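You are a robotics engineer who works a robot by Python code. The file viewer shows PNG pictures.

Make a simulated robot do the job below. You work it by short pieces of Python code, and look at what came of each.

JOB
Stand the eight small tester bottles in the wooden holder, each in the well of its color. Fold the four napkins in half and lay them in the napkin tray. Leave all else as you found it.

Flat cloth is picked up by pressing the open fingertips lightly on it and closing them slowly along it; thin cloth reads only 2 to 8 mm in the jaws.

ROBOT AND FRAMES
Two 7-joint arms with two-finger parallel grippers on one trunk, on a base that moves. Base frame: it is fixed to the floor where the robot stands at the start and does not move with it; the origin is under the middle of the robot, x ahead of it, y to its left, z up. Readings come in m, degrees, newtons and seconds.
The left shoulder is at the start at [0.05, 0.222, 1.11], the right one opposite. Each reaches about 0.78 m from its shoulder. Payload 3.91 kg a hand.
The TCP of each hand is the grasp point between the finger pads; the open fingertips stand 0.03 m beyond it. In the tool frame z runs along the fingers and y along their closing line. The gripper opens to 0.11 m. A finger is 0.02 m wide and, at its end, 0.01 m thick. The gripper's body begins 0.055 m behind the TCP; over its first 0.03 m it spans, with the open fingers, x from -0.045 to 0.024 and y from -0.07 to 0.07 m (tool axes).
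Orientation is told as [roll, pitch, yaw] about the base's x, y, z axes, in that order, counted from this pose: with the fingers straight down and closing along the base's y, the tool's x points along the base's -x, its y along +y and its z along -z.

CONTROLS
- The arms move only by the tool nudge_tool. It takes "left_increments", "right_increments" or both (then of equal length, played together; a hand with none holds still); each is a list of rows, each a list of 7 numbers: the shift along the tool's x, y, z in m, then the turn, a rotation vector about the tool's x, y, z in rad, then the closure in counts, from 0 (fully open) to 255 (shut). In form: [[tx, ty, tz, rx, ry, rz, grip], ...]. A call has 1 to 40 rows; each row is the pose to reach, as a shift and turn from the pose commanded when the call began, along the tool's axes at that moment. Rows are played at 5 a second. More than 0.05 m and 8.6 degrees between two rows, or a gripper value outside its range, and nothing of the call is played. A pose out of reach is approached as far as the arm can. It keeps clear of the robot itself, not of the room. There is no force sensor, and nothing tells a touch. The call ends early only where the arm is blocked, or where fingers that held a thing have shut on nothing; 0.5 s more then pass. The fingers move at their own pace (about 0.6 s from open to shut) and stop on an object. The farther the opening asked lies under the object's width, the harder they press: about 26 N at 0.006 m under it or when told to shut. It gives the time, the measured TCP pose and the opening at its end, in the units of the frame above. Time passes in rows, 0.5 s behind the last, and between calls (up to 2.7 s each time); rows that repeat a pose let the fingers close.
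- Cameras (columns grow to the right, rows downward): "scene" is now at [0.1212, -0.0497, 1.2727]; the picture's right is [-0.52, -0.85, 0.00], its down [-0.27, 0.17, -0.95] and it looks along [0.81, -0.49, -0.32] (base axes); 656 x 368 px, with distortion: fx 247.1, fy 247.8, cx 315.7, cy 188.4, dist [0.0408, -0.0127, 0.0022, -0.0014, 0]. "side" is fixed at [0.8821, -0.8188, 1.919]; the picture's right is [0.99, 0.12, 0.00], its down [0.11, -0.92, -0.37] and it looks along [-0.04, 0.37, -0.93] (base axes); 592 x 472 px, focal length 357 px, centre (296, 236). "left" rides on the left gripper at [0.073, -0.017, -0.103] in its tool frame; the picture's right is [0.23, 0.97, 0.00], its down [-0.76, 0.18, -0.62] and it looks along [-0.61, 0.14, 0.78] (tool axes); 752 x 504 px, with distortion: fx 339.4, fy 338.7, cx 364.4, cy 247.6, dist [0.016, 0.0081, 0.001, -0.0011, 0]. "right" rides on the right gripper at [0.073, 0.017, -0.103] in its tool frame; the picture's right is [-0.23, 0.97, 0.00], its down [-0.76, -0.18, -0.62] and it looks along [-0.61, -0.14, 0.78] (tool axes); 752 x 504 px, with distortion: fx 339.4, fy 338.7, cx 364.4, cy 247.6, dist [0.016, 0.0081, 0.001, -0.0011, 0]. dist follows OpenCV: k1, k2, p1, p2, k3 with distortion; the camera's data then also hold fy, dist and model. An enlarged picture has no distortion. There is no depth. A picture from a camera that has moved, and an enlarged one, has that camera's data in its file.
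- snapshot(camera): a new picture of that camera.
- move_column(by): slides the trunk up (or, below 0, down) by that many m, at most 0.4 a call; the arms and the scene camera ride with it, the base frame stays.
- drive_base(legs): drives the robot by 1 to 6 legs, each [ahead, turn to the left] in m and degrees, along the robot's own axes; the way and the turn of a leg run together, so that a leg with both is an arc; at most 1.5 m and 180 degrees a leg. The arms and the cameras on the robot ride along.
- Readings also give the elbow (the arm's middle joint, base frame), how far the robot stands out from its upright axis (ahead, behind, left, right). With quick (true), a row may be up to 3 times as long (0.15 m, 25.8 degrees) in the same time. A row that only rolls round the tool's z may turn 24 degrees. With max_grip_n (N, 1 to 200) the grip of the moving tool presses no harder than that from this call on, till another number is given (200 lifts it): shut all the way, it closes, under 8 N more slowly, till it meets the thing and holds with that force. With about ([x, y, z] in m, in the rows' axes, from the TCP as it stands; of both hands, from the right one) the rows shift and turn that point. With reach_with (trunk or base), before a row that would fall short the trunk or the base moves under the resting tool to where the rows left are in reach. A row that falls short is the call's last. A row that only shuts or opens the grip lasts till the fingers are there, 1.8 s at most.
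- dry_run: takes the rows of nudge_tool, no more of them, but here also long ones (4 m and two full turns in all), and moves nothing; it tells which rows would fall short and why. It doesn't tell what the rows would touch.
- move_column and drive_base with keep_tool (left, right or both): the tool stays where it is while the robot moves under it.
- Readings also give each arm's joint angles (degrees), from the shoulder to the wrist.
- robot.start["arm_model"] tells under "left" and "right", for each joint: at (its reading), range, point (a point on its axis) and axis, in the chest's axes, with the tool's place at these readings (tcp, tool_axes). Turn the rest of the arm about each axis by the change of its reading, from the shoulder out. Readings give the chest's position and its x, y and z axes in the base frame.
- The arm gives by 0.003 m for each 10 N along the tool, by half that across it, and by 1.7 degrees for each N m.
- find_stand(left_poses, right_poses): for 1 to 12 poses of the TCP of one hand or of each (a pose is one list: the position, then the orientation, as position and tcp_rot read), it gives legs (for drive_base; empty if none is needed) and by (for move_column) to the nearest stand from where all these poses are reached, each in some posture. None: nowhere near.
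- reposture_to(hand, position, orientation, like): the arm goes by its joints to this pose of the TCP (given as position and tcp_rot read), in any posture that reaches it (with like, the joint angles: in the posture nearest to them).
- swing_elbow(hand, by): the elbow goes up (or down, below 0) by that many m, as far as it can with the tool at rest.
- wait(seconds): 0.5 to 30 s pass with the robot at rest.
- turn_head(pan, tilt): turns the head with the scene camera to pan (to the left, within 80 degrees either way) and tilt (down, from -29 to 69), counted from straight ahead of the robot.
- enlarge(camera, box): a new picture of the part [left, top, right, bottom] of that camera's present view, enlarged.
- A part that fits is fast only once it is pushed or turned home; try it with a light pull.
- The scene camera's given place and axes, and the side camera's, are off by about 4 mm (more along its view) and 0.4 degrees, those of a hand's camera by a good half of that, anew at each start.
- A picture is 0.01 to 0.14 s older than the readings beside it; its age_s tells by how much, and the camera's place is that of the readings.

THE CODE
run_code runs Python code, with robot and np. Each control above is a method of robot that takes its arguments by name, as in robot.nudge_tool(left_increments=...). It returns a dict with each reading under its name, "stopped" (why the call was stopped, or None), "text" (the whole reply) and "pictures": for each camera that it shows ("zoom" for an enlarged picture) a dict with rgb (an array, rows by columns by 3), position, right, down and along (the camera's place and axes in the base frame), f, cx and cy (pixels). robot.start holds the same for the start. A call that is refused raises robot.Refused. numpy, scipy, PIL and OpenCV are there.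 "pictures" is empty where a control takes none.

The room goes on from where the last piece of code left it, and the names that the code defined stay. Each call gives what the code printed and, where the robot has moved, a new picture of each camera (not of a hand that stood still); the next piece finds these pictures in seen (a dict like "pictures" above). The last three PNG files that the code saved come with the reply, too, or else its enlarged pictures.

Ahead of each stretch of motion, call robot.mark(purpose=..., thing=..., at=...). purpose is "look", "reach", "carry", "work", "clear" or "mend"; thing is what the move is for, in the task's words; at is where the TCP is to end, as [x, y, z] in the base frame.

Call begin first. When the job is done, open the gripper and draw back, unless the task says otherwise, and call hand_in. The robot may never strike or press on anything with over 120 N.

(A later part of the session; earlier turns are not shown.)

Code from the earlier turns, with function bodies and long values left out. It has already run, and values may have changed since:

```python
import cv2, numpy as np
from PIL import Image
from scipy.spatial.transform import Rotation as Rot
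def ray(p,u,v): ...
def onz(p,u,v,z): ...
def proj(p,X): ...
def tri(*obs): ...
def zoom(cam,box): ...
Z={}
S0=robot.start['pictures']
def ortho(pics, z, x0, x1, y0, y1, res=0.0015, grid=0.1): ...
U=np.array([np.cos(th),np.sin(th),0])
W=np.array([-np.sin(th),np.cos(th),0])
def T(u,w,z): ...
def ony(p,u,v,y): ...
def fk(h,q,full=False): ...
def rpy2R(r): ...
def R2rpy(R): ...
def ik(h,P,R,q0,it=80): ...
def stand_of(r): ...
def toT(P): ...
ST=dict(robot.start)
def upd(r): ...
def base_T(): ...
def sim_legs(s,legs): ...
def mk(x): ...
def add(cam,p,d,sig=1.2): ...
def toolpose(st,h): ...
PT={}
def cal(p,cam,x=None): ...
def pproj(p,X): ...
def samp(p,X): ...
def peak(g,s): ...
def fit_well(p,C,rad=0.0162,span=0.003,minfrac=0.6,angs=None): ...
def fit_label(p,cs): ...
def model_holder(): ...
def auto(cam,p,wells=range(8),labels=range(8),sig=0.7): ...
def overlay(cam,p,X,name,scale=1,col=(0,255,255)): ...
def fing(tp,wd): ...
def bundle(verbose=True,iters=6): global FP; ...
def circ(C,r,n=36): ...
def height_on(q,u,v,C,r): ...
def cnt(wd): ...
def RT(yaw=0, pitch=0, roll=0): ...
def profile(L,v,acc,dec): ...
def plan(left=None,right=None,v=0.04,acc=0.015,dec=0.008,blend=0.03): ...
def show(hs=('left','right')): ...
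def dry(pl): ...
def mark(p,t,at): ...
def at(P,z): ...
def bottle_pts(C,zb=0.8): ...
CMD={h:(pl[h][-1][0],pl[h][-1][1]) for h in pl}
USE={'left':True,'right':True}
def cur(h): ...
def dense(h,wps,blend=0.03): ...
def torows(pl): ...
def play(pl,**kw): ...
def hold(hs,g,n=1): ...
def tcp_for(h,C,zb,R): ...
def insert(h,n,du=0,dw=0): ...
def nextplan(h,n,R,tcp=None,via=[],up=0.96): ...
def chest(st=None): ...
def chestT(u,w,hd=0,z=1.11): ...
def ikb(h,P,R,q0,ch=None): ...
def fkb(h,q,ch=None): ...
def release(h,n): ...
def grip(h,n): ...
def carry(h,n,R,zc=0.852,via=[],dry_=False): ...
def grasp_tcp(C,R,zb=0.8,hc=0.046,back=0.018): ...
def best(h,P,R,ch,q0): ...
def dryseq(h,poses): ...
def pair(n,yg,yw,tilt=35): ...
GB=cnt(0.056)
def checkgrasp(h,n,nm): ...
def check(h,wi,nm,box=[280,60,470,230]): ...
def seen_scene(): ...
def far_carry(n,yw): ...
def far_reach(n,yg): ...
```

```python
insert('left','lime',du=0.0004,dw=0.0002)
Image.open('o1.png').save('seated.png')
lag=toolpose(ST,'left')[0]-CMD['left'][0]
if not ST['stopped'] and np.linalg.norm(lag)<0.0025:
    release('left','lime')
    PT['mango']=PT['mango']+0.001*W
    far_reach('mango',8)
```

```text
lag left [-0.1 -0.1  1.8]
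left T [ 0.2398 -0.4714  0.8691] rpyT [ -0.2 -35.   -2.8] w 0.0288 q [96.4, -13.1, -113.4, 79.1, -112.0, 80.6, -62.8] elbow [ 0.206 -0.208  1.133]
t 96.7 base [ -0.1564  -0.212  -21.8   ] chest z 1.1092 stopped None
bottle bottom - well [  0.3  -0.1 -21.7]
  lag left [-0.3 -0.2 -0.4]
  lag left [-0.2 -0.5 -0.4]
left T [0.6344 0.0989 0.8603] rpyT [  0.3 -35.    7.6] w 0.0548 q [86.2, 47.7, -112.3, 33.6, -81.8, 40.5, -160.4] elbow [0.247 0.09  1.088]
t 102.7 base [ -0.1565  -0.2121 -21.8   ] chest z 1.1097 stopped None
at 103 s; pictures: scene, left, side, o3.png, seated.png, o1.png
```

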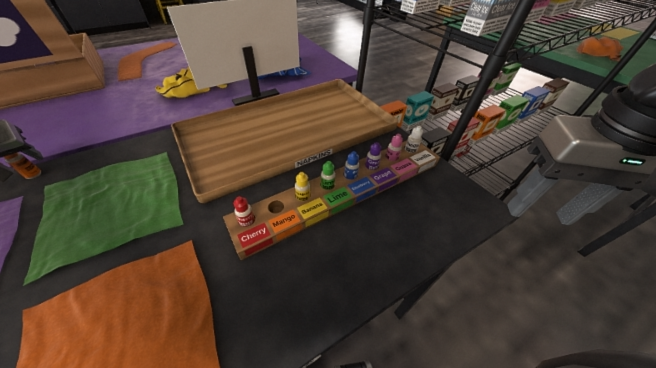

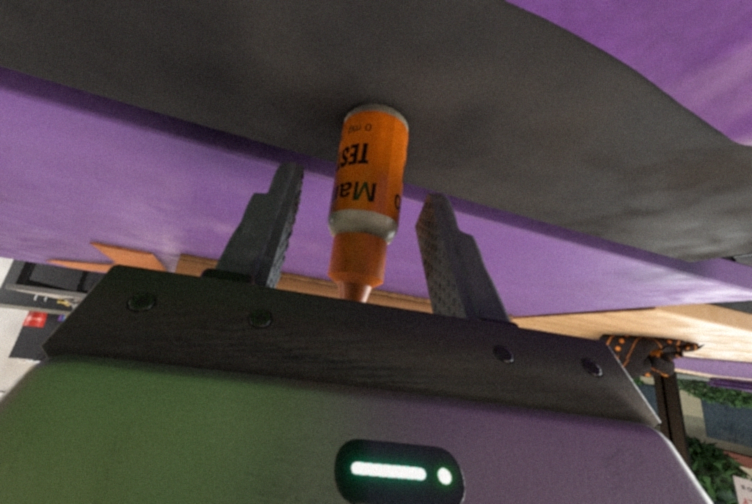

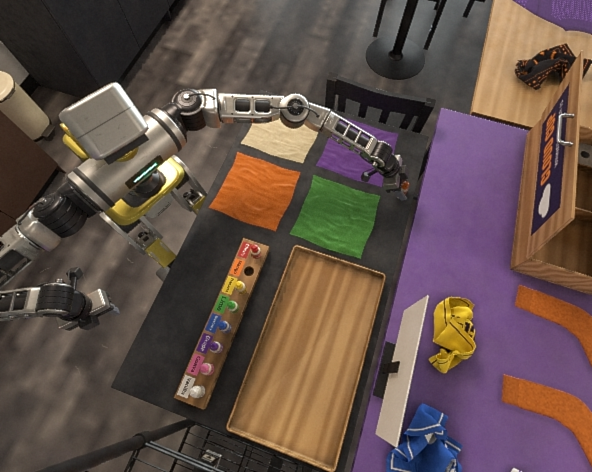

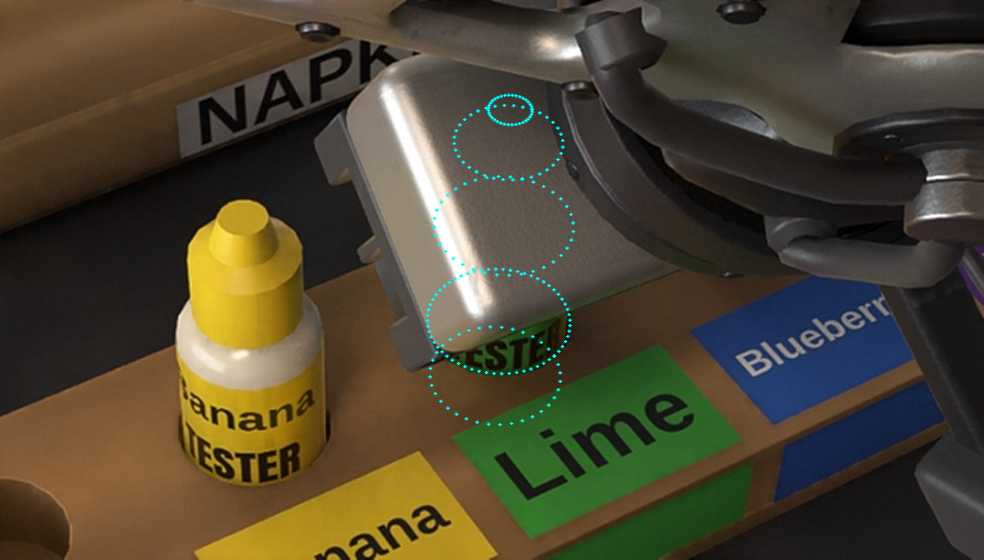

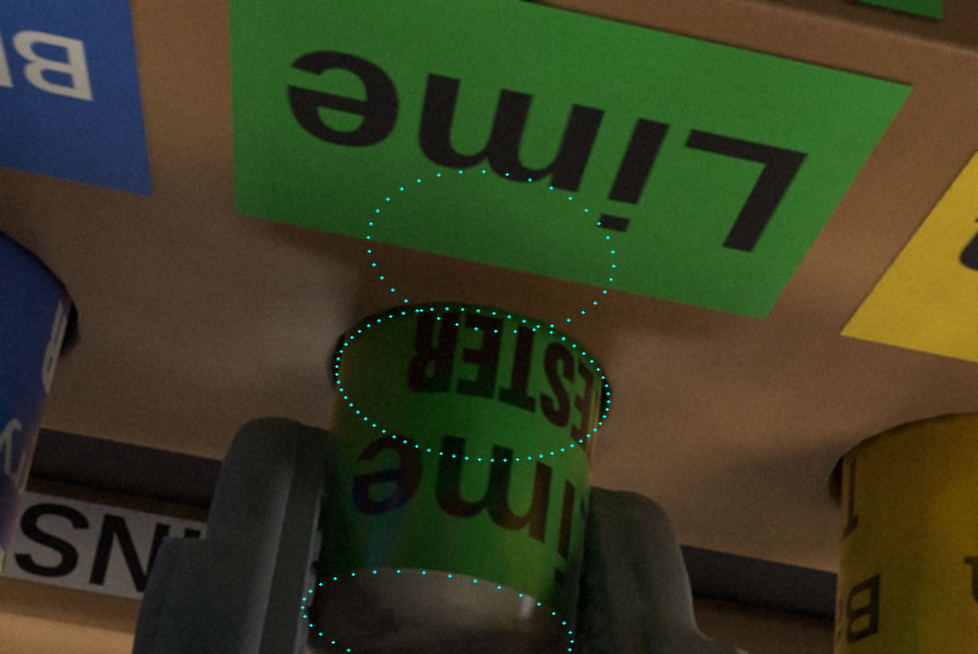

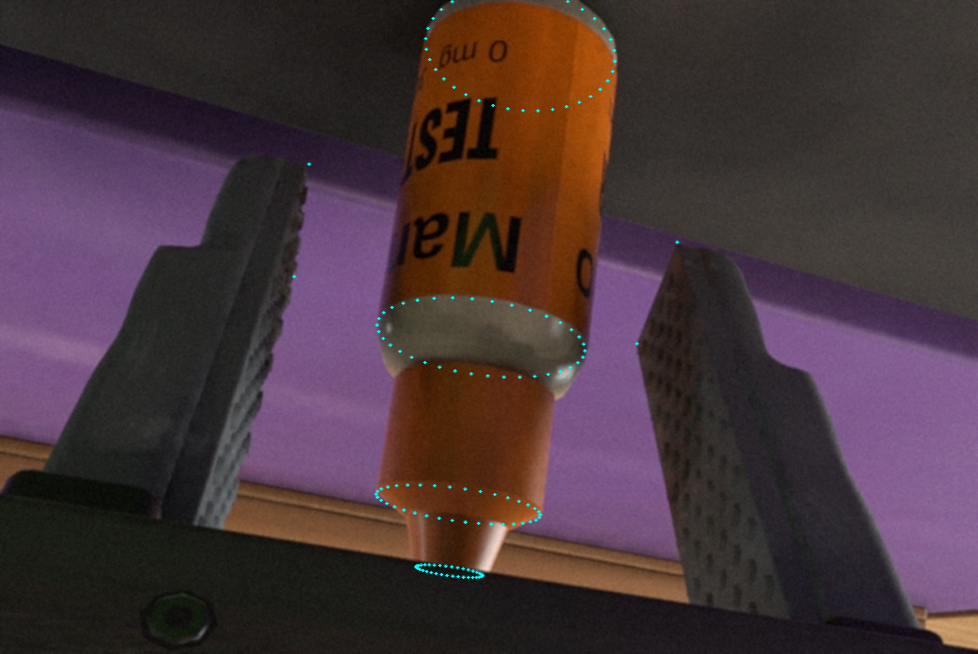

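```python
if grip('left','mango'): far_carry('mango',-3)
```

```text
lag left [-0.3 -0.4 -0.3]
width 0.0289 bottom in tool [0.0259 0.     0.0556]
  lag left [ 0.3 -0.3  0.1]
left T [ 0.2393 -0.3481  0.8965] rpyT [  0.1 -35.2  -3. ] w 0.0289 q [101.6, 8.9, -111.7, 112.2, -116.7, 87.0, -54.0] elbow [ 0.254 -0.106  1.161]
t 109.8 base [ -0.1564  -0.212  -21.8   ] chest z 1.1086 stopped None
bottle bottom - well [ 0.5 -0.3  6.2]
at 110 s; pictures: scene, left, side, o1.png, o2.png, o3.png
```

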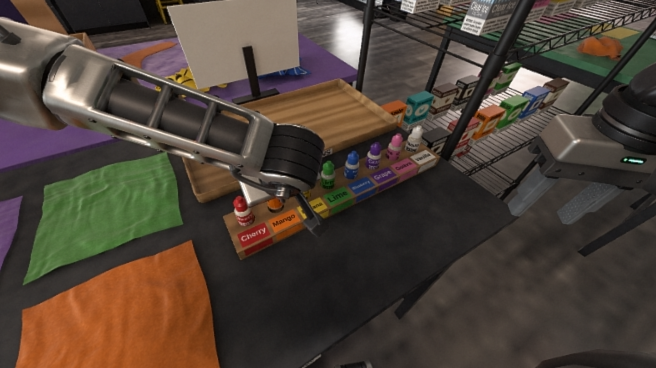

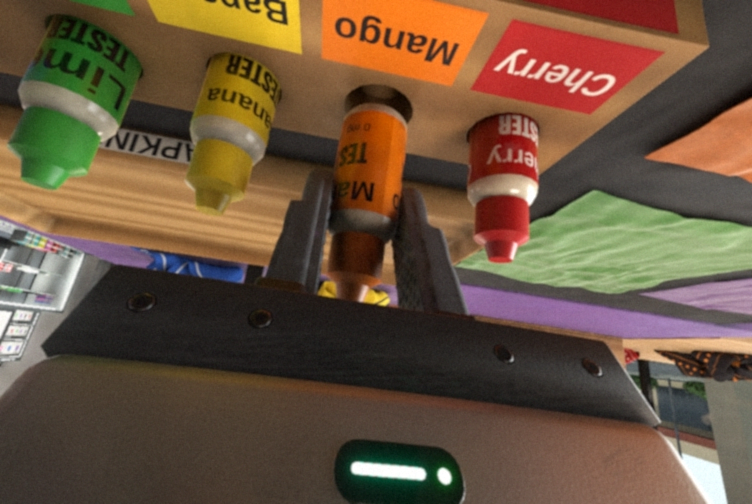

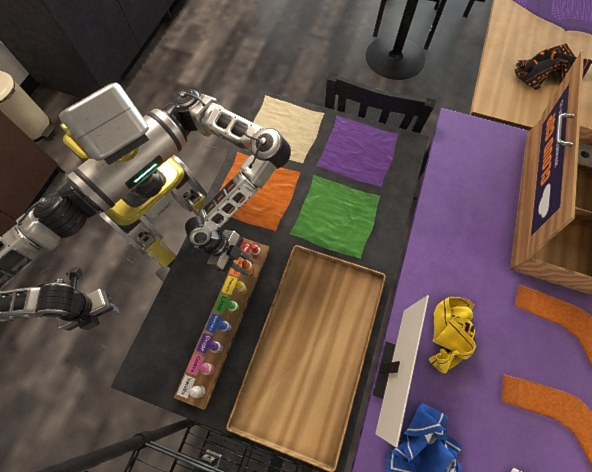

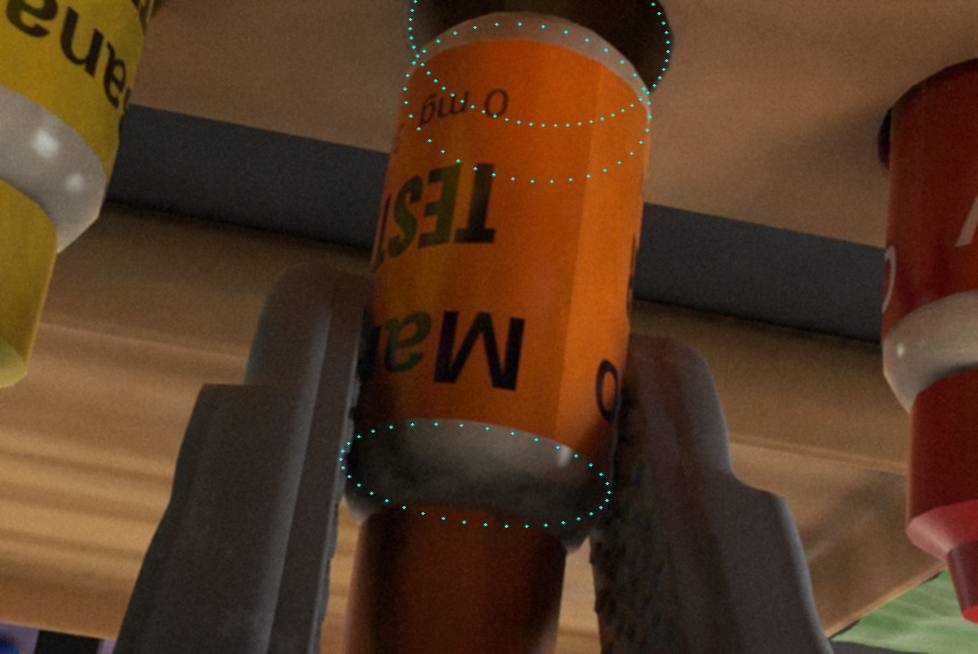

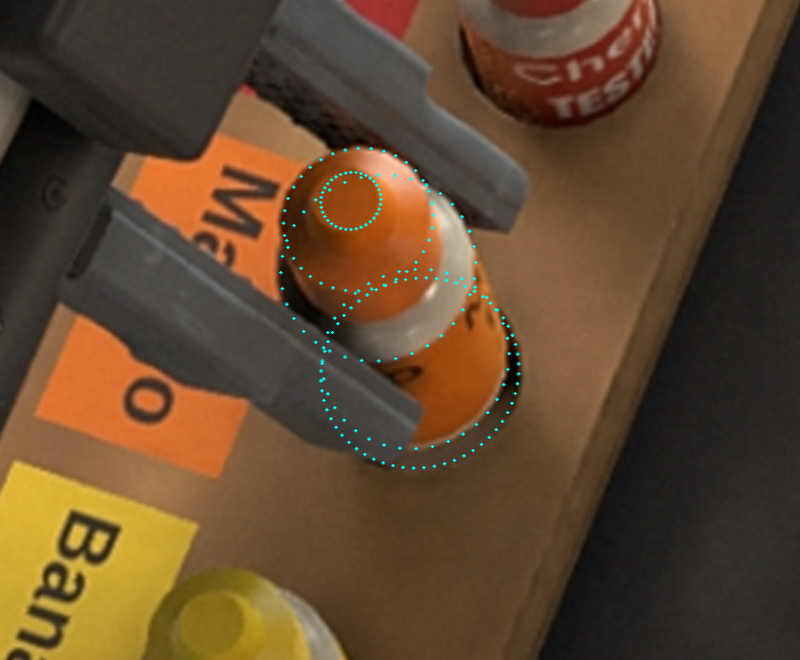

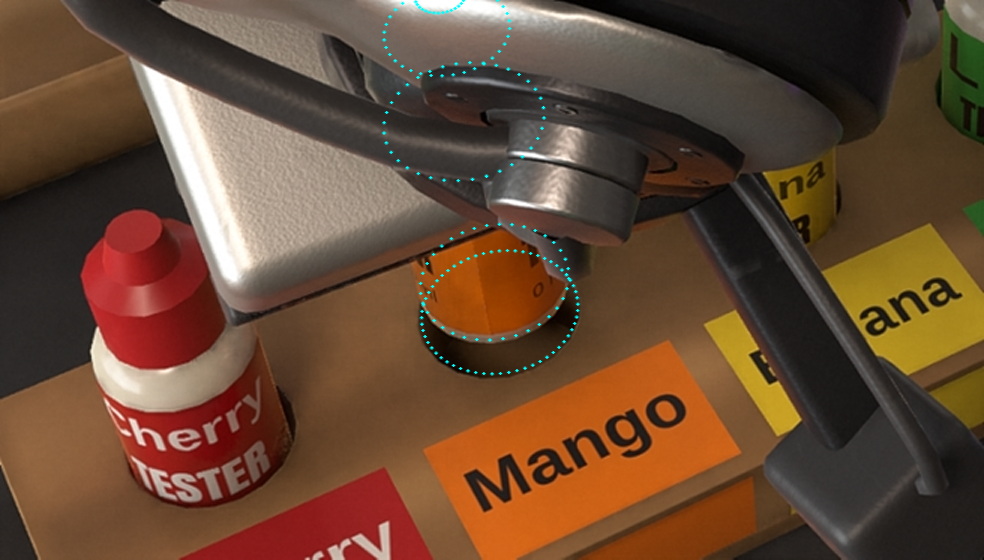

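```python
insert('left','mango',du=-0.0002,dw=0.0002)
Image.open('o1.png').save('seated.png')
def orthoT(pics,z,u0,u1,w0,w1,res=0.001,grid=0.05):
    us=np.arange(u1,u0,-res);ws=np.arange(w1,w0,-res)
    UU,WW=np.meshgrid(us,ws,indexing='ij')
    P=(UU.ravel()[:,None]+0.545)*U+WW.ravel()[:,None]*W+[0,0,z]
    out=np.zeros(UU.shape+(3,),np.uint8)
    for cam,p in pics:
        q=cal(p,cam);uv=proj(q,P).reshape(UU.shape+(2,)).astype(np.float32)
        h,w=p['rgb'].shape[:2]
        m=(uv[...,0]>=0)&(uv[...,0]<w-1)&(uv[...,1]>=0)&(uv[...,1]<h-1)
        im=cv2.remap(np.ascontiguousarray(p['rgb']),uv[...,0],uv[...,1],cv2.INTER_CUBIC);out[m]=im[m]
    raw=out.copy()
    if grid:
        for x in np.arange(np.ceil(u0/grid)*grid,u1,grid):
            r=int(round((u1-x)/res))
            if 0<=r<out.shape[0]: out[r,::8]=(0,255,255); cv2.putText(out,'%.2f'%x,(2,r-2),0,0.4,(255,255,0),1)
        for y in np.arange(np.ceil(w0/grid)*grid,w1,grid):
            c=int(round((w1-y)/res))
            if 0<=c<out.shape[1]: out[::8,c]=(0,255,255); cv2.putText(out,'%.2f'%y,(c+2,12),0,0.4,(255,255,0),1)
    return out,raw
Z['n1']=zoom('side',[195,80,415,270])
o,raw=orthoT([('side',S0['side']),('side',Z['s4']),('side',Z['s5']),('side',Z['s6']),('side',Z['s2'])],0.802,-0.02,0.70,-0.26,0.40)
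Image.fromarray(o).save('o1.png')
hsv=cv2.cvtColor(raw,cv2.COLOR_RGB2HSV).astype(int)
from scipy import ndimage as ndi
NAP={}
for n,(u,w) in dict(orange=(0.15,-0.06),green=(0.45,-0.06),cream=(0.15,0.22),purple=(0.45,0.22)).items():
    r0,c0=int((0.70-u)/0.001),int((0.40-w)/0.001);ref=np.median(hsv[r0-20:r0+20,c0-20:c0+20].reshape(-1,3),0)
    m=(np.abs(hsv[...,0]-ref[0])<8)&(hsv[...,1]>ref[1]*0.55)&(hsv[...,2]>ref[2]*0.55)
    m=ndi.binary_opening(m,iterations=2);lb,_=ndi.label(m);m=ndi.binary_fill_holes(lb==lb[r0,c0])
    rr,cc=np.nonzero(m);uu=0.70-rr*0.001;ww=0.40-cc*0.001
    print(n,'area',m.sum()*1e-6,'centre',uu.mean().round(4),ww.mean().round(4))
    mids=[]
    for dw in (-0.1,-0.085,-0.05,0,0.05,0.085,0.1):
        s_=np.abs(ww-(ww.mean()+dw))<0.004;mids.append((dw,round(uu[s_].min(),3),round(uu[s_].max(),3),round(uu[s_].mean(),4)))
    print('   ',[tuple(float(a) for a in m_) for m_ in mids]);s_=np.abs(uu-uu.mean())<0.01;print('    w at midline',ww[s_].min().round(3),ww[s_].max().round(3))
    NAP[n]=(uu,ww)
Z['t1']=zoom('side',[215,235,400,471])
o,_=orthoT([('side',Z['t1'])],0.825,0.30,0.72,-0.85,-0.17);Image.fromarray(o).save('o2.png')
```

```text
lag left [-0.2  0.1  1.8]
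left T [ 0.2386 -0.3474  0.8687] rpyT [  0.1 -35.3  -2.9] w 0.0289 q [98.5, 7.8, -114.5, 111.0, -120.3, 85.6, -52.0] elbow [ 0.255 -0.112  1.144]
t 111.2 base [ -0.1564  -0.2119 -21.8   ] chest z 1.1087 stopped None
bottle bottom - well [ -0.1   0.4 -21.6]
orange area 0.06287 centre 0.1541 -0.0546
    [(-0.1, 0.021, 0.274, 0.1476), (-0.085, 0.023, 0.274, 0.1497), (-0.05, 0.03, 0.278, 0.1538), (0.0, 0.031, 0.284, 0.1575), (0.05, 0.032, 0.281, 0.1568), (0.085, 0.032, 0.279, 0.1555), (0.1, 0.03, 0.279, 0.1548)]
    w at midline -0.185 0.072
green area 0.062956 centre 0.4549 -0.0535
    [(-0.1, 0.324, 0.575, 0.4499), (-0.085, 0.325, 0.575, 0.4508), (-0.05, 0.331, 0.58, 0.4551), (0.0, 0.33, 0.585, 0.4579), (0.05, 0.333, 0.582, 0.4574), (0.085, 0.332, 0.579, 0.4558), (0.1, 0.33, 0.579, 0.4548)]
    w at midline -0.182 0.072
cream area 0.06275 centre 0.1534 0.2348
    [(-0.1, 0.024, 0.273, 0.1487), (-0.085, 0.026, 0.274, 0.1503), (-0.05, 0.03, 0.278, 0.1538), (0.0, 0.029, 0.284, 0.1561), (0.05, 0.031, 0.28, 0.1558), (0.085, 0.031, 0.278, 0.1549), (0.1, 0.029, 0.278, 0.1539)]
    w at midline 0.106 0.36
purple area 0.062638 centre 0.4539 0.2356
    [(-0.1, 0.324, 0.574, 0.4491), (-0.085, 0.326, 0.574, 0.4502), (-0.05, 0.33, 0.578, 0.4539), (0.0, 0.33, 0.584, 0.4566), (0.05, 0.332, 0.58, 0.456), (0.085, 0.331, 0.578, 0.4549), (0.1, 0.329, 0.578, 0.4539)]
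    w at midline 0.107 0.361
at 111 s; pictures: scene, left, side, seated.png, o1.png, o2.png
```

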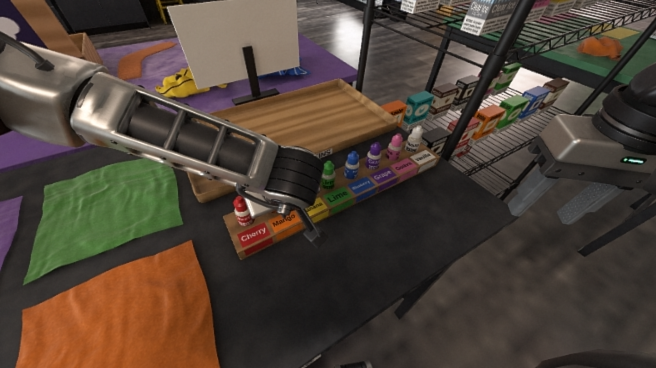

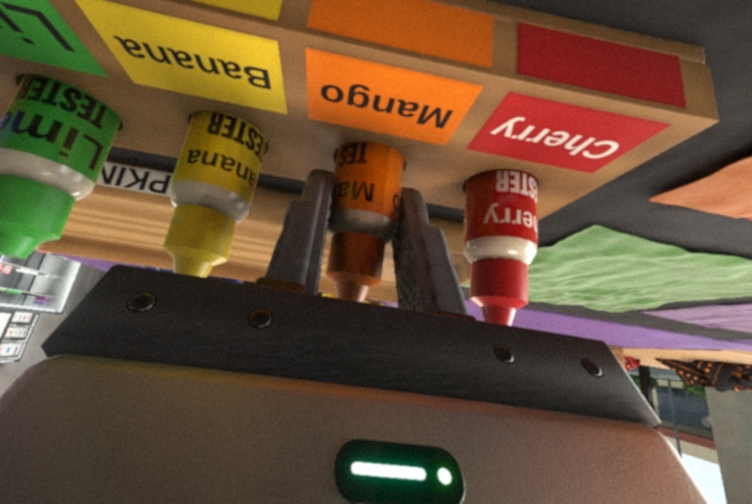

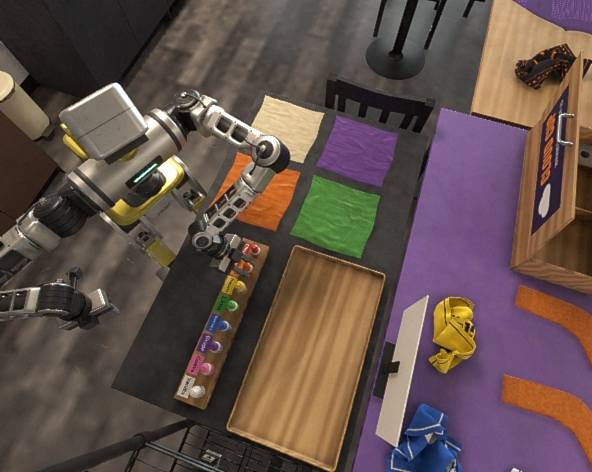

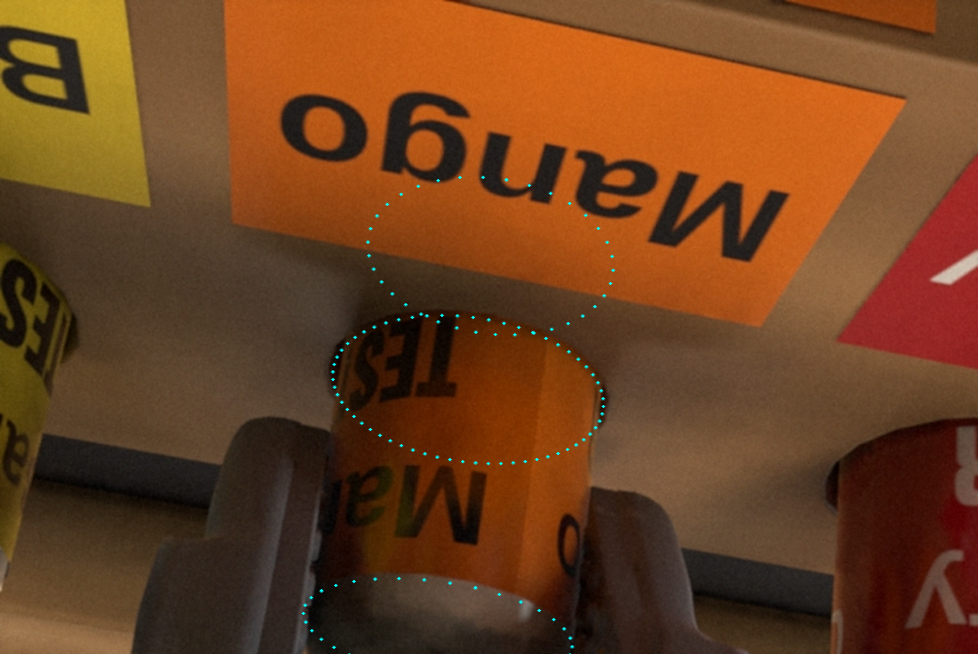

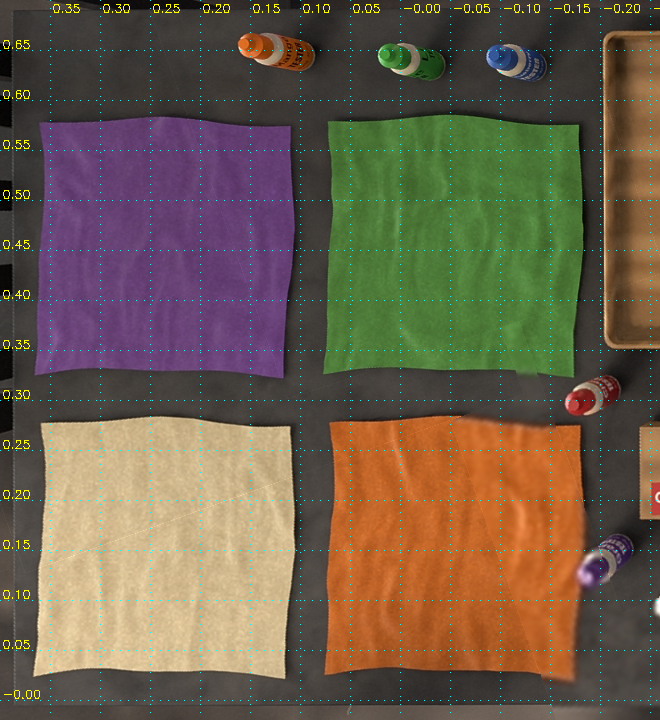

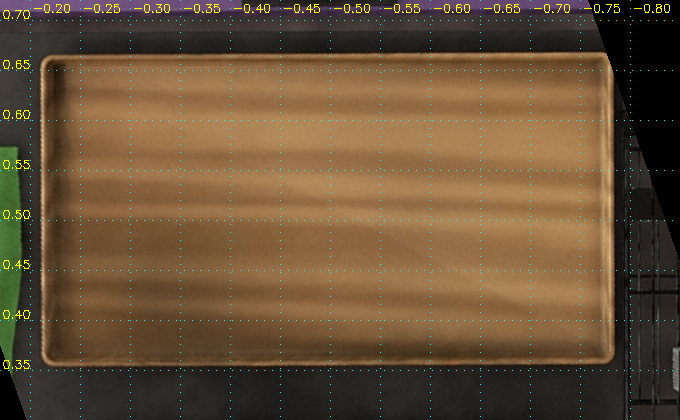

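```python
def stand_of(r):
    if r['legs'] is None: return None
    s=sim_legs(base_T(),r['legs']);return s.round(3).tolist(),r['by']
for w in (0.1,-0.2,-0.5):
  for u in (0.44,0.46,0.48,0.50,0.55):
    r=robot.find_stand(left_poses=[list(T(u,w+0.2,0.84))+[0,0,-12.6]],right_poses=[list(T(u,w-0.2,0.84))+[0,0,-12.6]])
    print(w,u,stand_of(r))
def rect(u0,u1,w0,w1,z,n=60):
    t=np.linspace(0,1,n);L=[]
    for a,b in(((u0,w0),(u1,w0)),((u1,w0),(u1,w1)),((u1,w1),(u0,w1)),((u0,w1),(u0,w0))):
        L+=[T(a[0]+(b[0]-a[0])*s,a[1]+(b[1]-a[1])*s,z) for s in t]
    return np.array(L)
Z['t2']=zoom('scene',[160,80,330,210])
X=np.r_[rect(0.355,0.666,-0.211,-0.783,0.825),rect(0.362,0.659,-0.218,-0.776,0.806)]
overlay('scene',Z['t2'],X,'o1.png',2)
overlay('scene',Z['a3'],X,'o2.png',1.5)
overlay('left',Z['l2'],X,'o3.png',1.2);
```

```text
0.1 0.44 ([-0.101, -0.073, 8.2], -0.2)
0.1 0.46 None
0.1 0.48 None
0.1 0.5 None
0.1 0.55 None
-0.2 0.44 ([-0.101, -0.073, -6.8], -0.2)
-0.2 0.46 None
-0.2 0.48 None
-0.2 0.5 None
-0.2 0.55 None
-0.5 0.44 None
-0.5 0.46 None
-0.5 0.48 None
-0.5 0.5 None
-0.5 0.55 None
at 111 s; pictures: scene, side, o1.png, o2.png, o3.png
```

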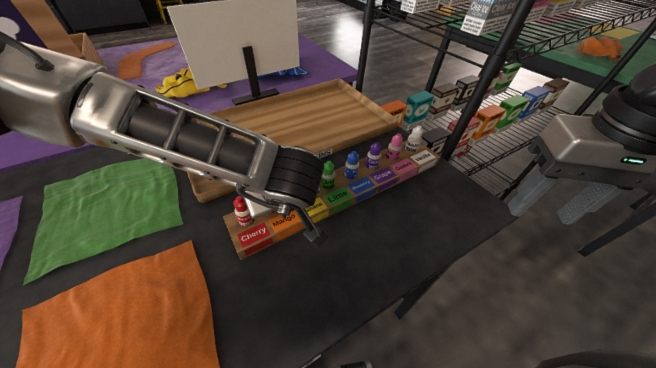

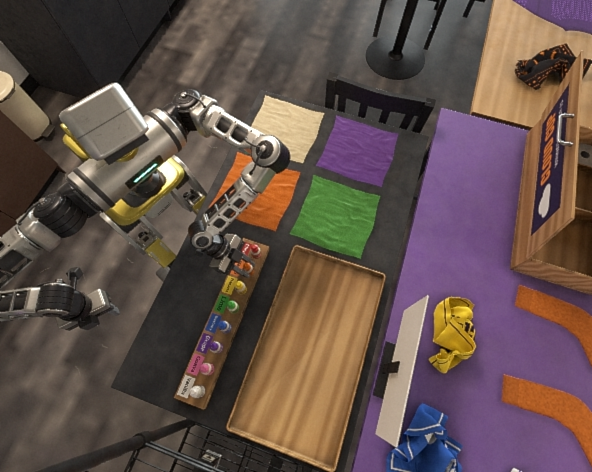

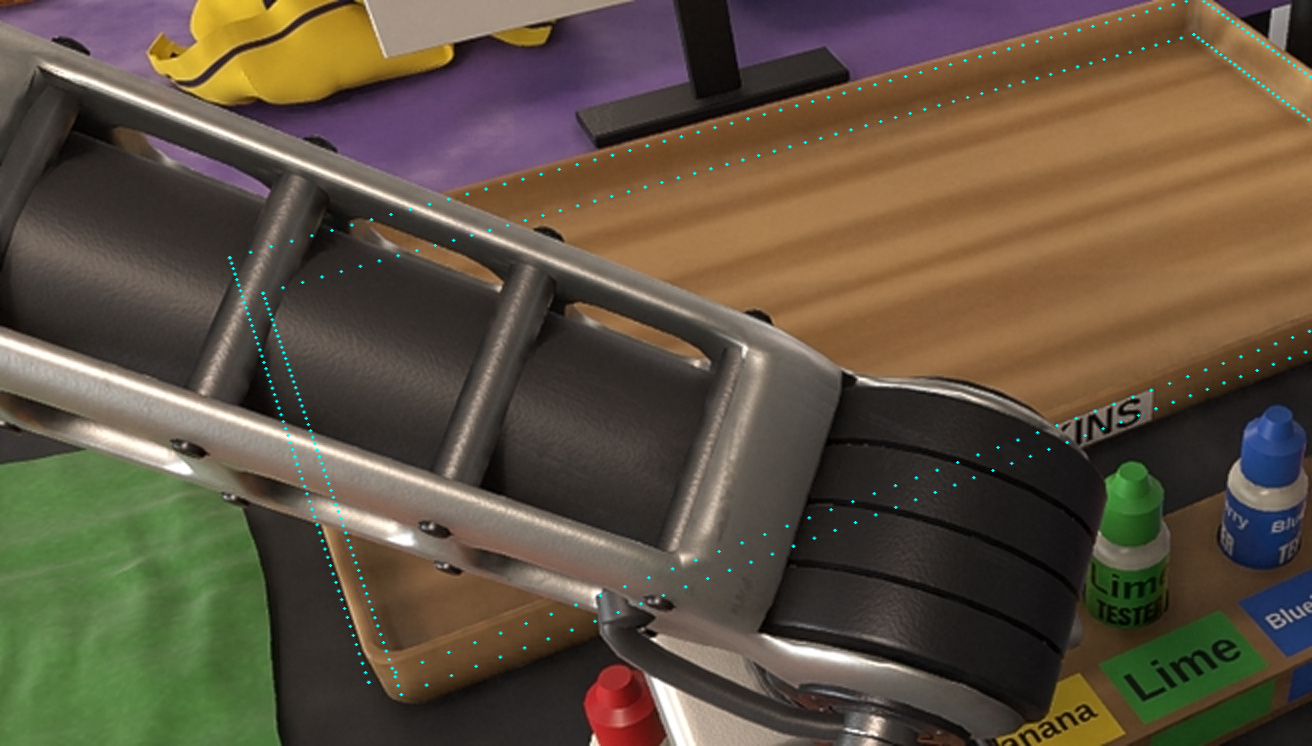

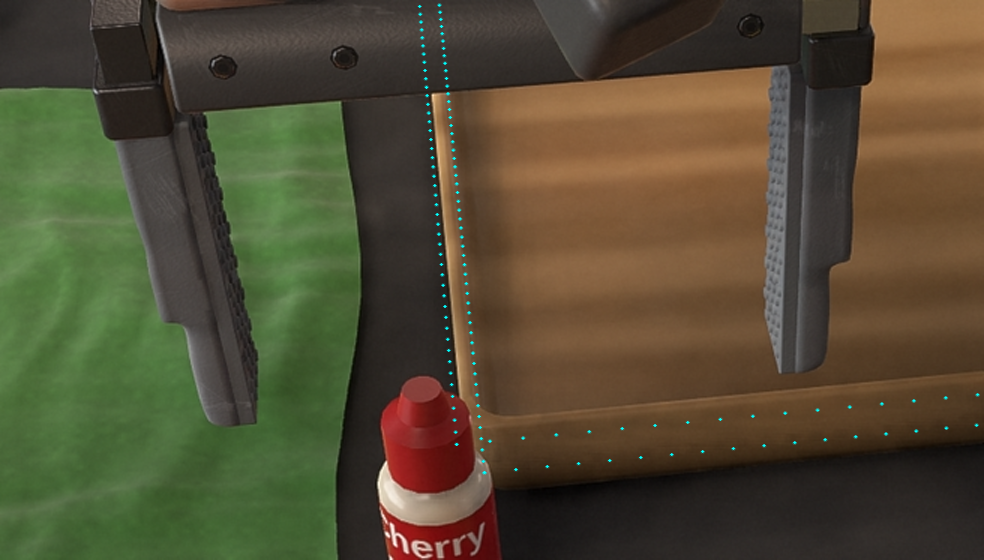

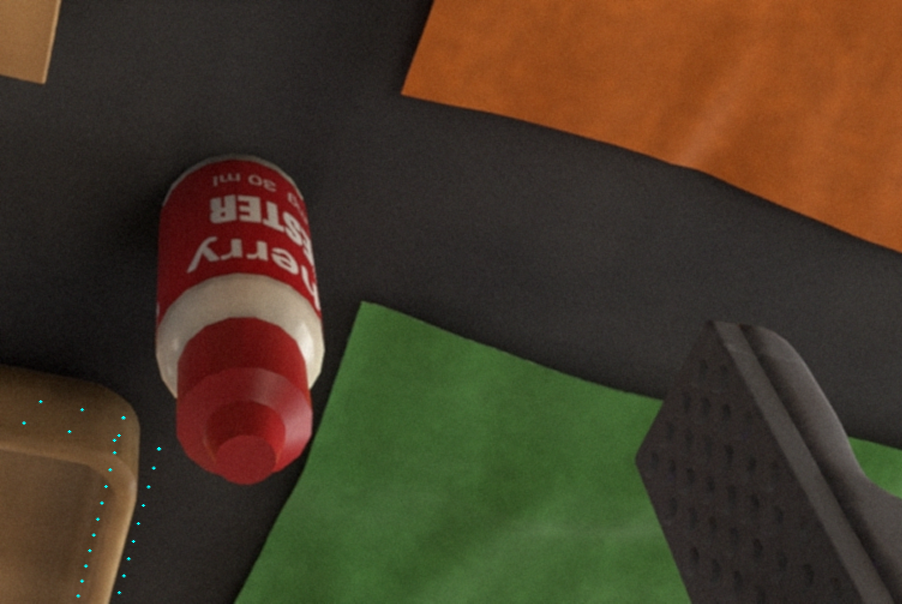

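```python
res=set()
for z in (0.84,0.95,1.1):
  for w in (-0.05,-0.2,-0.35):
    for u in (0.36,0.39,0.42,0.44,0.46):
        r=robot.find_stand(left_poses=[list(T(u,w+0.22,z))+[0,0,-12.6]],right_poses=[list(T(u,w-0.22,z))+[0,0,-12.6]])
        s=stand_of(r)
        if s: res.add((s[1],)+tuple(s[0])+(z,u))
for a in sorted(res): print(a)
for zr in (0.83,0.835):
    print(zr,'near-left corner by side',toT(onz(cal(Z['s4'],'side'),232,68,zr)))
print(toT(tri((cal(Z['s8'],'side'),556,238),(cal(Z['l2'],'left'),112,392))[0]))
```

```text
(-0.2, -0.115, -0.309, -6.8, 0.84, 0.36)
(-0.2, -0.115, -0.309, -6.8, 0.84, 0.39)
(-0.2, -0.115, -0.309, -6.8, 0.84, 0.42)
(-0.2, -0.115, -0.309, -6.8, 0.84, 0.44)
(-0.2, -0.101, -0.073, -6.8, 0.84, 0.36)
(-0.2, -0.101, -0.073, -6.8, 0.84, 0.39)
(-0.2, -0.101, -0.073, -6.8, 0.84, 0.42)
(-0.2, -0.101, -0.073, -6.8, 0.84, 0.44)
(-0.2, -0.101, -0.073, -6.8, 0.84, 0.46)
(0.0, -0.156, -0.212, -6.8, 0.95, 0.36)
(0.0, -0.156, -0.212, -6.8, 0.95, 0.39)
(0.0, -0.156, -0.212, -6.8, 0.95, 0.42)
(0.0, -0.142, -0.379, -6.8, 0.95, 0.36)
(0.0, -0.142, -0.379, -6.8, 0.95, 0.39)
(0.0, -0.142, -0.379, -6.8, 0.95, 0.42)
(0.0, -0.142, 0.025, -6.8, 0.95, 0.36)
(0.0, -0.142, 0.025, -6.8, 0.95, 0.39)
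(0.0, -0.142, 0.025, -6.8, 0.95, 0.42)
(0.1, -0.156, -0.212, -6.8, 1.1, 0.36)
(0.1, -0.156, -0.212, -6.8, 1.1, 0.39)
(0.1, -0.142, -0.379, -6.8, 1.1, 0.36)
(0.1, -0.142, -0.379, -6.8, 1.1, 0.39)
(0.1, -0.142, -0.379, -6.8, 1.1, 0.42)
(0.1, -0.142, 0.025, -6.8, 1.1, 0.36)
(0.1, -0.142, 0.025, -6.8, 1.1, 0.39)
(0.1, -0.142, 0.025, -6.8, 1.1, 0.42)
0.83 near-left corner by side [ 0.3586 -0.2214  0.83  ]
0.835 near-left corner by side [ 0.3592 -0.2232  0.835 ]
[ 0.3582 -0.2176  0.8285]
at 111 s; pictures: scene, side
```

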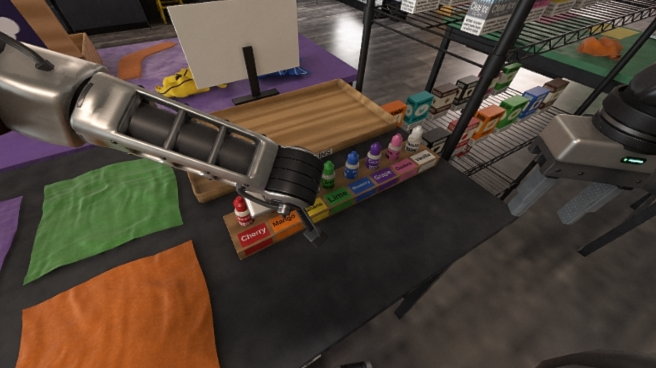

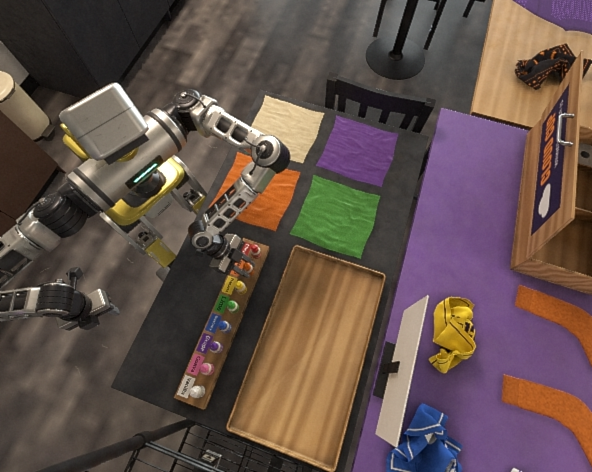

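```python
def RN(h,tilt=0,lean=15):
    return Rot.from_rotvec(-np.radians(tilt)*W).as_matrix()@RT(90 if h=='left' else -90,-lean)
HS=0.09
def pose(h,u,wc,z,tilt=0,lean=15,hs=None):
    R=RN(h,tilt,lean);hs=HS if hs is None else hs
    return T(u,wc+(hs if h=='left' else -hs),z)-0.03*R[:,2],R
for h in('left','right'): print(h,'z axis (u,w,z)',[round(float(RN(h,20)[:,2]@a),2) for a in(U,W,np.array([0,0,1]))],'x axis',[round(float(RN(h,20)[:,0]@a),2) for a in(U,W,np.array([0,0,1]))])
def test(stand,seq,q0={'left':[100,30,-105,110,-85,80,0],'right':[100,30,-105,110,-85,80,0]}):
    ch=chestT(*stand);print('stand',stand)
    for h in('left','right'):
        q=q0[h]
        for s in seq:
            P,R=pose(h,*s);q,e=ikb(h,P,R,q,ch);print('  ',h,s,'err %.3f'%e,q.round().astype(int).tolist(),toT(fkb(h,q,ch)[2][3]).round(2))
test((-0.156,-0.212,0,1.11),[(0.153,-0.054,0.803,0),(0.33,-0.1,0.96,15),(0.54,-0.36,0.93,45),(0.47,-0.36,0.88,32),(0.40,-0.36,0.82,20)])
test((-0.10,-0.212,0,1.06),[(0.453,-0.054,0.803,0),(0.453,-0.054,0.96,20),(0.625,-0.36,0.92,50),(0.58,-0.36,0.88,42),(0.535,-0.36,0.82,33)])
```

```text
left z axis (u,w,z) [0.33, -0.26, -0.91] x axis [-0.09, -0.97, 0.24]
right z axis (u,w,z) [0.33, 0.26, -0.91] x axis [-0.09, 0.97, 0.24]
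stand (-0.156, -0.212, 0, 1.11)
   left (0.153, -0.054, 0.803, 0) err 0.000 [92, 79, -114, 129, -94, 61, -42] [-0.03  0.3   1.1 ]
   left (0.33, -0.1, 0.96, 15) err 0.000 [106, 57, -100, 105, -81, 70, -44] [0.07 0.25 1.16]
   left (0.54, -0.36, 0.93, 45) err 0.000 [93, 0, -103, 52, -111, 43, -30] [ 0.19 -0.01  1.12]
   left (0.47, -0.36, 0.88, 32) err 0.000 [91, 5, -103, 64, -106, 50, -26] [0.19 0.02 1.11]
   left (0.4, -0.36, 0.82, 20) err 0.000 [87, 8, -104, 73, -102, 54, -22] [0.19 0.03 1.09]
   right (0.153, -0.054, 0.803, 0) err 0.000 [87, 12, -106, 112, -102, 61, 13] [ 0.19 -0.48  1.09]
   right (0.33, -0.1, 0.96, 15) err 0.000 [103, 20, -96, 94, -88, 69, -17] [ 0.17 -0.52  1.17]
   right (0.54, -0.36, 0.93, 45) err 0.000 [91, 43, -98, 70, -95, 37, -64] [ 0.13 -0.62  1.11]
   right (0.47, -0.36, 0.88, 32) err 0.000 [91, 48, -101, 81, -92, 45, -59] [ 0.11 -0.64  1.11]
   right (0.4, -0.36, 0.82, 20) err 0.000 [88, 52, -104, 88, -90, 50, -56] [ 0.09 -0.66  1.1 ]
stand (-0.1, -0.212, 0, 1.06)
   left (0.453, -0.054, 0.803, 0) err 0.000 [90, 42, -99, 67, -72, 76, -68] [0.19 0.19 1.06]
   left (0.453, -0.054, 0.96, 20) err 0.000 [107, 54, -95, 88, -79, 74, -58] [0.14 0.24 1.11]
   left (0.625, -0.36, 0.92, 50) err 0.000 [94, -3, -101, 44, -111, 41, -36] [ 0.25 -0.02  1.08]
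   left (0.58, -0.36, 0.88, 42) err 0.000 [93, 2, -102, 56, -110, 46, -30] [0.25 0.   1.07]
   left (0.535, -0.36, 0.82, 33) err 0.000 [90, 4, -103, 62, -108, 49, -27] [0.25 0.01 1.05]
   right (0.453, -0.054, 0.803, 0) err 0.000 [87, -3, -95, 45, -78, 73, -44] [ 0.25 -0.4   1.04]
   right (0.453, -0.054, 0.96, 20) err 0.000 [106, 7, -94, 71, -86, 71, -27] [ 0.24 -0.45  1.14]
   right (0.625, -0.36, 0.92, 50) err 0.000 [93, 39, -96, 64, -93, 36, -69] [ 0.19 -0.61  1.07]
   right (0.58, -0.36, 0.88, 42) err 0.000 [93, 44, -99, 73, -94, 40, -63] [ 0.18 -0.63  1.07]
   right (0.535, -0.36, 0.82, 33) err 0.000 [90, 47, -101, 79, -93, 43, -61] [ 0.17 -0.64  1.05]
at 111 s; pictures: none, as the robot has not moved
```

```python
release('left','mango')
P,R=cur('left');mark('clear','Mango tester bottle',P+[0,0,0.1])
play(plan(left=[(P+[0,0,0.085],R),(P+[0,0,0.105]+0.03*W,RT(10,25))],dec=0.012,blend=0.02))
mark('reach','orange napkin',pose('left',0.154,-0.054,0.803)[0])
r=upd(robot.drive_base(legs=[[0,float(-base_T()[2])]]));USE['left']=USE['right']=False;show()
GP=cnt(0.055)
UO={'left':0.1545,'right':0.151}
def pre(h,u,wc,z): return pose(h,u,wc,z)+(GP,)
pl=plan(left=[pre('left',UO['left'],-0.054+0.01,0.90),pre('left',UO['left'],-0.054,0.815)],right=[(T(0.13,-0.27,0.975),RN('right',0,10),GP),pre('right',UO['right'],-0.054,0.90),pre('right',UO['right'],-0.054,0.815)],v=0.036)
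dry(pl)
for k in range(len(pl['left'])): print(toT(pl['left'][k][0]).round(3),toT(pl['right'][k][0]).round(3),(toT(pl['left'][k][0]+pl['left'][k][1]@[0.09,-0.017,-0.11])-toT(pl['right'][k][0]+pl['right'][k][1]@[0.09,0.017,-0.11])).round(3))
```

```text
lag left [-0.2  0.1 -0.4]
  lag left [0.1 0.2 0.2]
left T [ 0.2496 -0.1629  0.9722] rpyT [  0.2 -24.9  32.1] w 0.0429 q [108.6, 16.6, -101.3, 111.5, -95.8, 92.8, -54.9] elbow [0.169 0.078 1.197]
right T [ 0.1114 -0.549   0.9852] rpyT [  0.1  -0.2 -20. ] w 0.049 q [112.6, 93.5, -95.3, 136.7, -78.3, 102.6, -115.2] elbow [-0.102 -0.732  1.107]
t 115.6 base [-0.1567 -0.2112  0.3   ] chest z 1.1085 stopped None
dry {'left': 20, 'right': 20} every row is in reach
[ 0.248 -0.159  0.972] [ 0.112 -0.542  0.985] [ 0.116  0.251 -0.06 ]
[ 0.244 -0.15   0.97 ] [ 0.113 -0.525  0.984] [ 0.111  0.236 -0.059]
[ 0.238 -0.136  0.967] [ 0.115 -0.5    0.983] [ 0.103  0.216 -0.057]
[ 0.23  -0.119  0.963] [ 0.116 -0.473  0.982] [ 0.094  0.198 -0.054]
[ 0.223 -0.102  0.96 ] [ 0.118 -0.447  0.981] [ 0.085  0.183 -0.051]
[ 0.216 -0.086  0.957] [ 0.12  -0.421  0.981] [ 0.076  0.17  -0.049]
[ 0.208 -0.069  0.953] [ 0.122 -0.394  0.98 ] [ 0.067  0.159 -0.047]
[ 0.201 -0.052  0.95 ] [ 0.123 -0.368  0.979] [ 0.057  0.15  -0.045]
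[ 0.193 -0.035  0.947] [ 0.125 -0.342  0.978] [ 0.048  0.143 -0.043]
[ 0.186 -0.018  0.943] [ 0.127 -0.315  0.977] [ 0.038  0.139 -0.042]
[ 0.179 -0.001  0.94 ] [ 0.129 -0.289  0.976] [ 0.029  0.136 -0.04 ]
[0.171 0.016 0.937] [ 0.132 -0.26   0.97 ] [ 0.02   0.133 -0.036]
[0.164 0.032 0.933] [ 0.137 -0.229  0.959] [ 0.016  0.128 -0.026]
[0.158 0.046 0.926] [ 0.143 -0.197  0.946] [ 0.012  0.12  -0.019]
[0.155 0.051 0.908] [ 0.148 -0.167  0.933] [ 0.006  0.099 -0.024]
[0.155 0.049 0.886] [ 0.151 -0.153  0.908] [ 0.004  0.084 -0.022]
[0.155 0.047 0.868] [ 0.151 -0.152  0.881] [ 0.003  0.081 -0.013]
[0.155 0.045 0.855] [ 0.151 -0.152  0.861] [ 0.003  0.08  -0.006]
[0.154 0.044 0.847] [ 0.151 -0.152  0.849] [ 0.003  0.079 -0.002]
[0.154 0.044 0.844] [ 0.151 -0.152  0.844] [ 0.003  0.079 -0.   ]
at 116 s; pictures: scene, right, left, side
```

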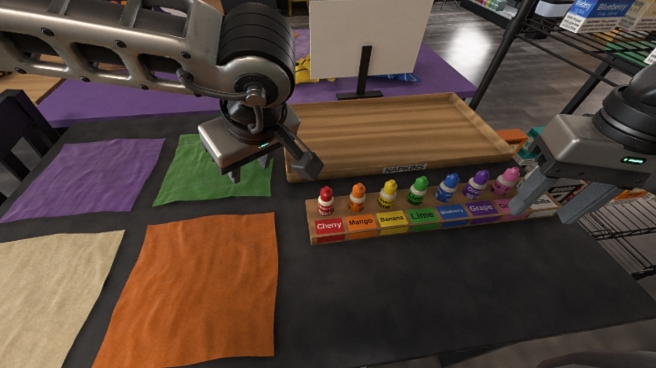

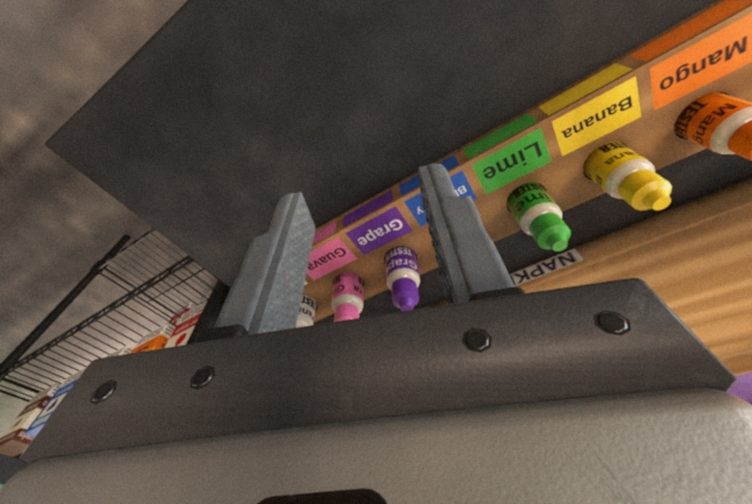

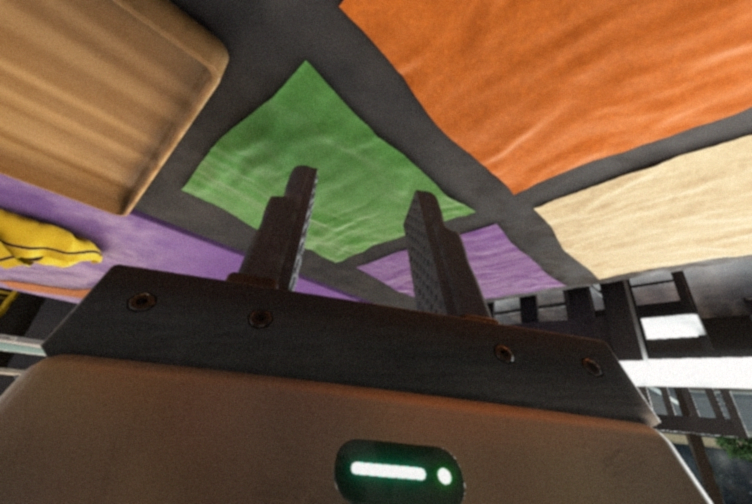

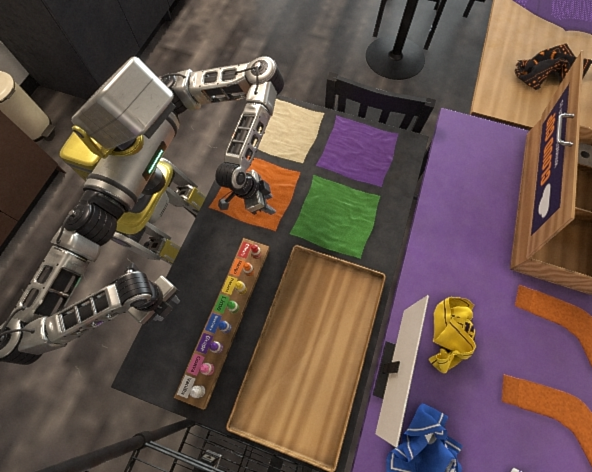

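```python
mark('reach','orange napkin',pose('right',0.151,-0.054,0.803)[0])
play(pl);show()
Z['h1']=zoom('scene',[60,130,340,368])
```

```text
lag left [ 0.1  0.  -0.4]
  lag right [ 0.2 -0.  -0.4]
left T [0.1546 0.0438 0.8436] rpyT [ 0.  15.1 89.7] w 0.0559 q [86.5, 79.2, -104.8, 129.4, -92.0, 64.9, -42.2] elbow [-0.034  0.3    1.099]
right T [ 0.1512 -0.1518  0.8436] rpyT [  0.1  14.9 -90.1] w 0.055 q [93.3, 11.1, -109.1, 113.2, -98.3, 57.2, 14.3] elbow [ 0.191 -0.472  1.119]
t 120.1 base [-0.1567 -0.2112  0.3   ] chest z 1.1084 stopped None
at 120 s; pictures: scene, right, left, side, 259_zoom.png
```

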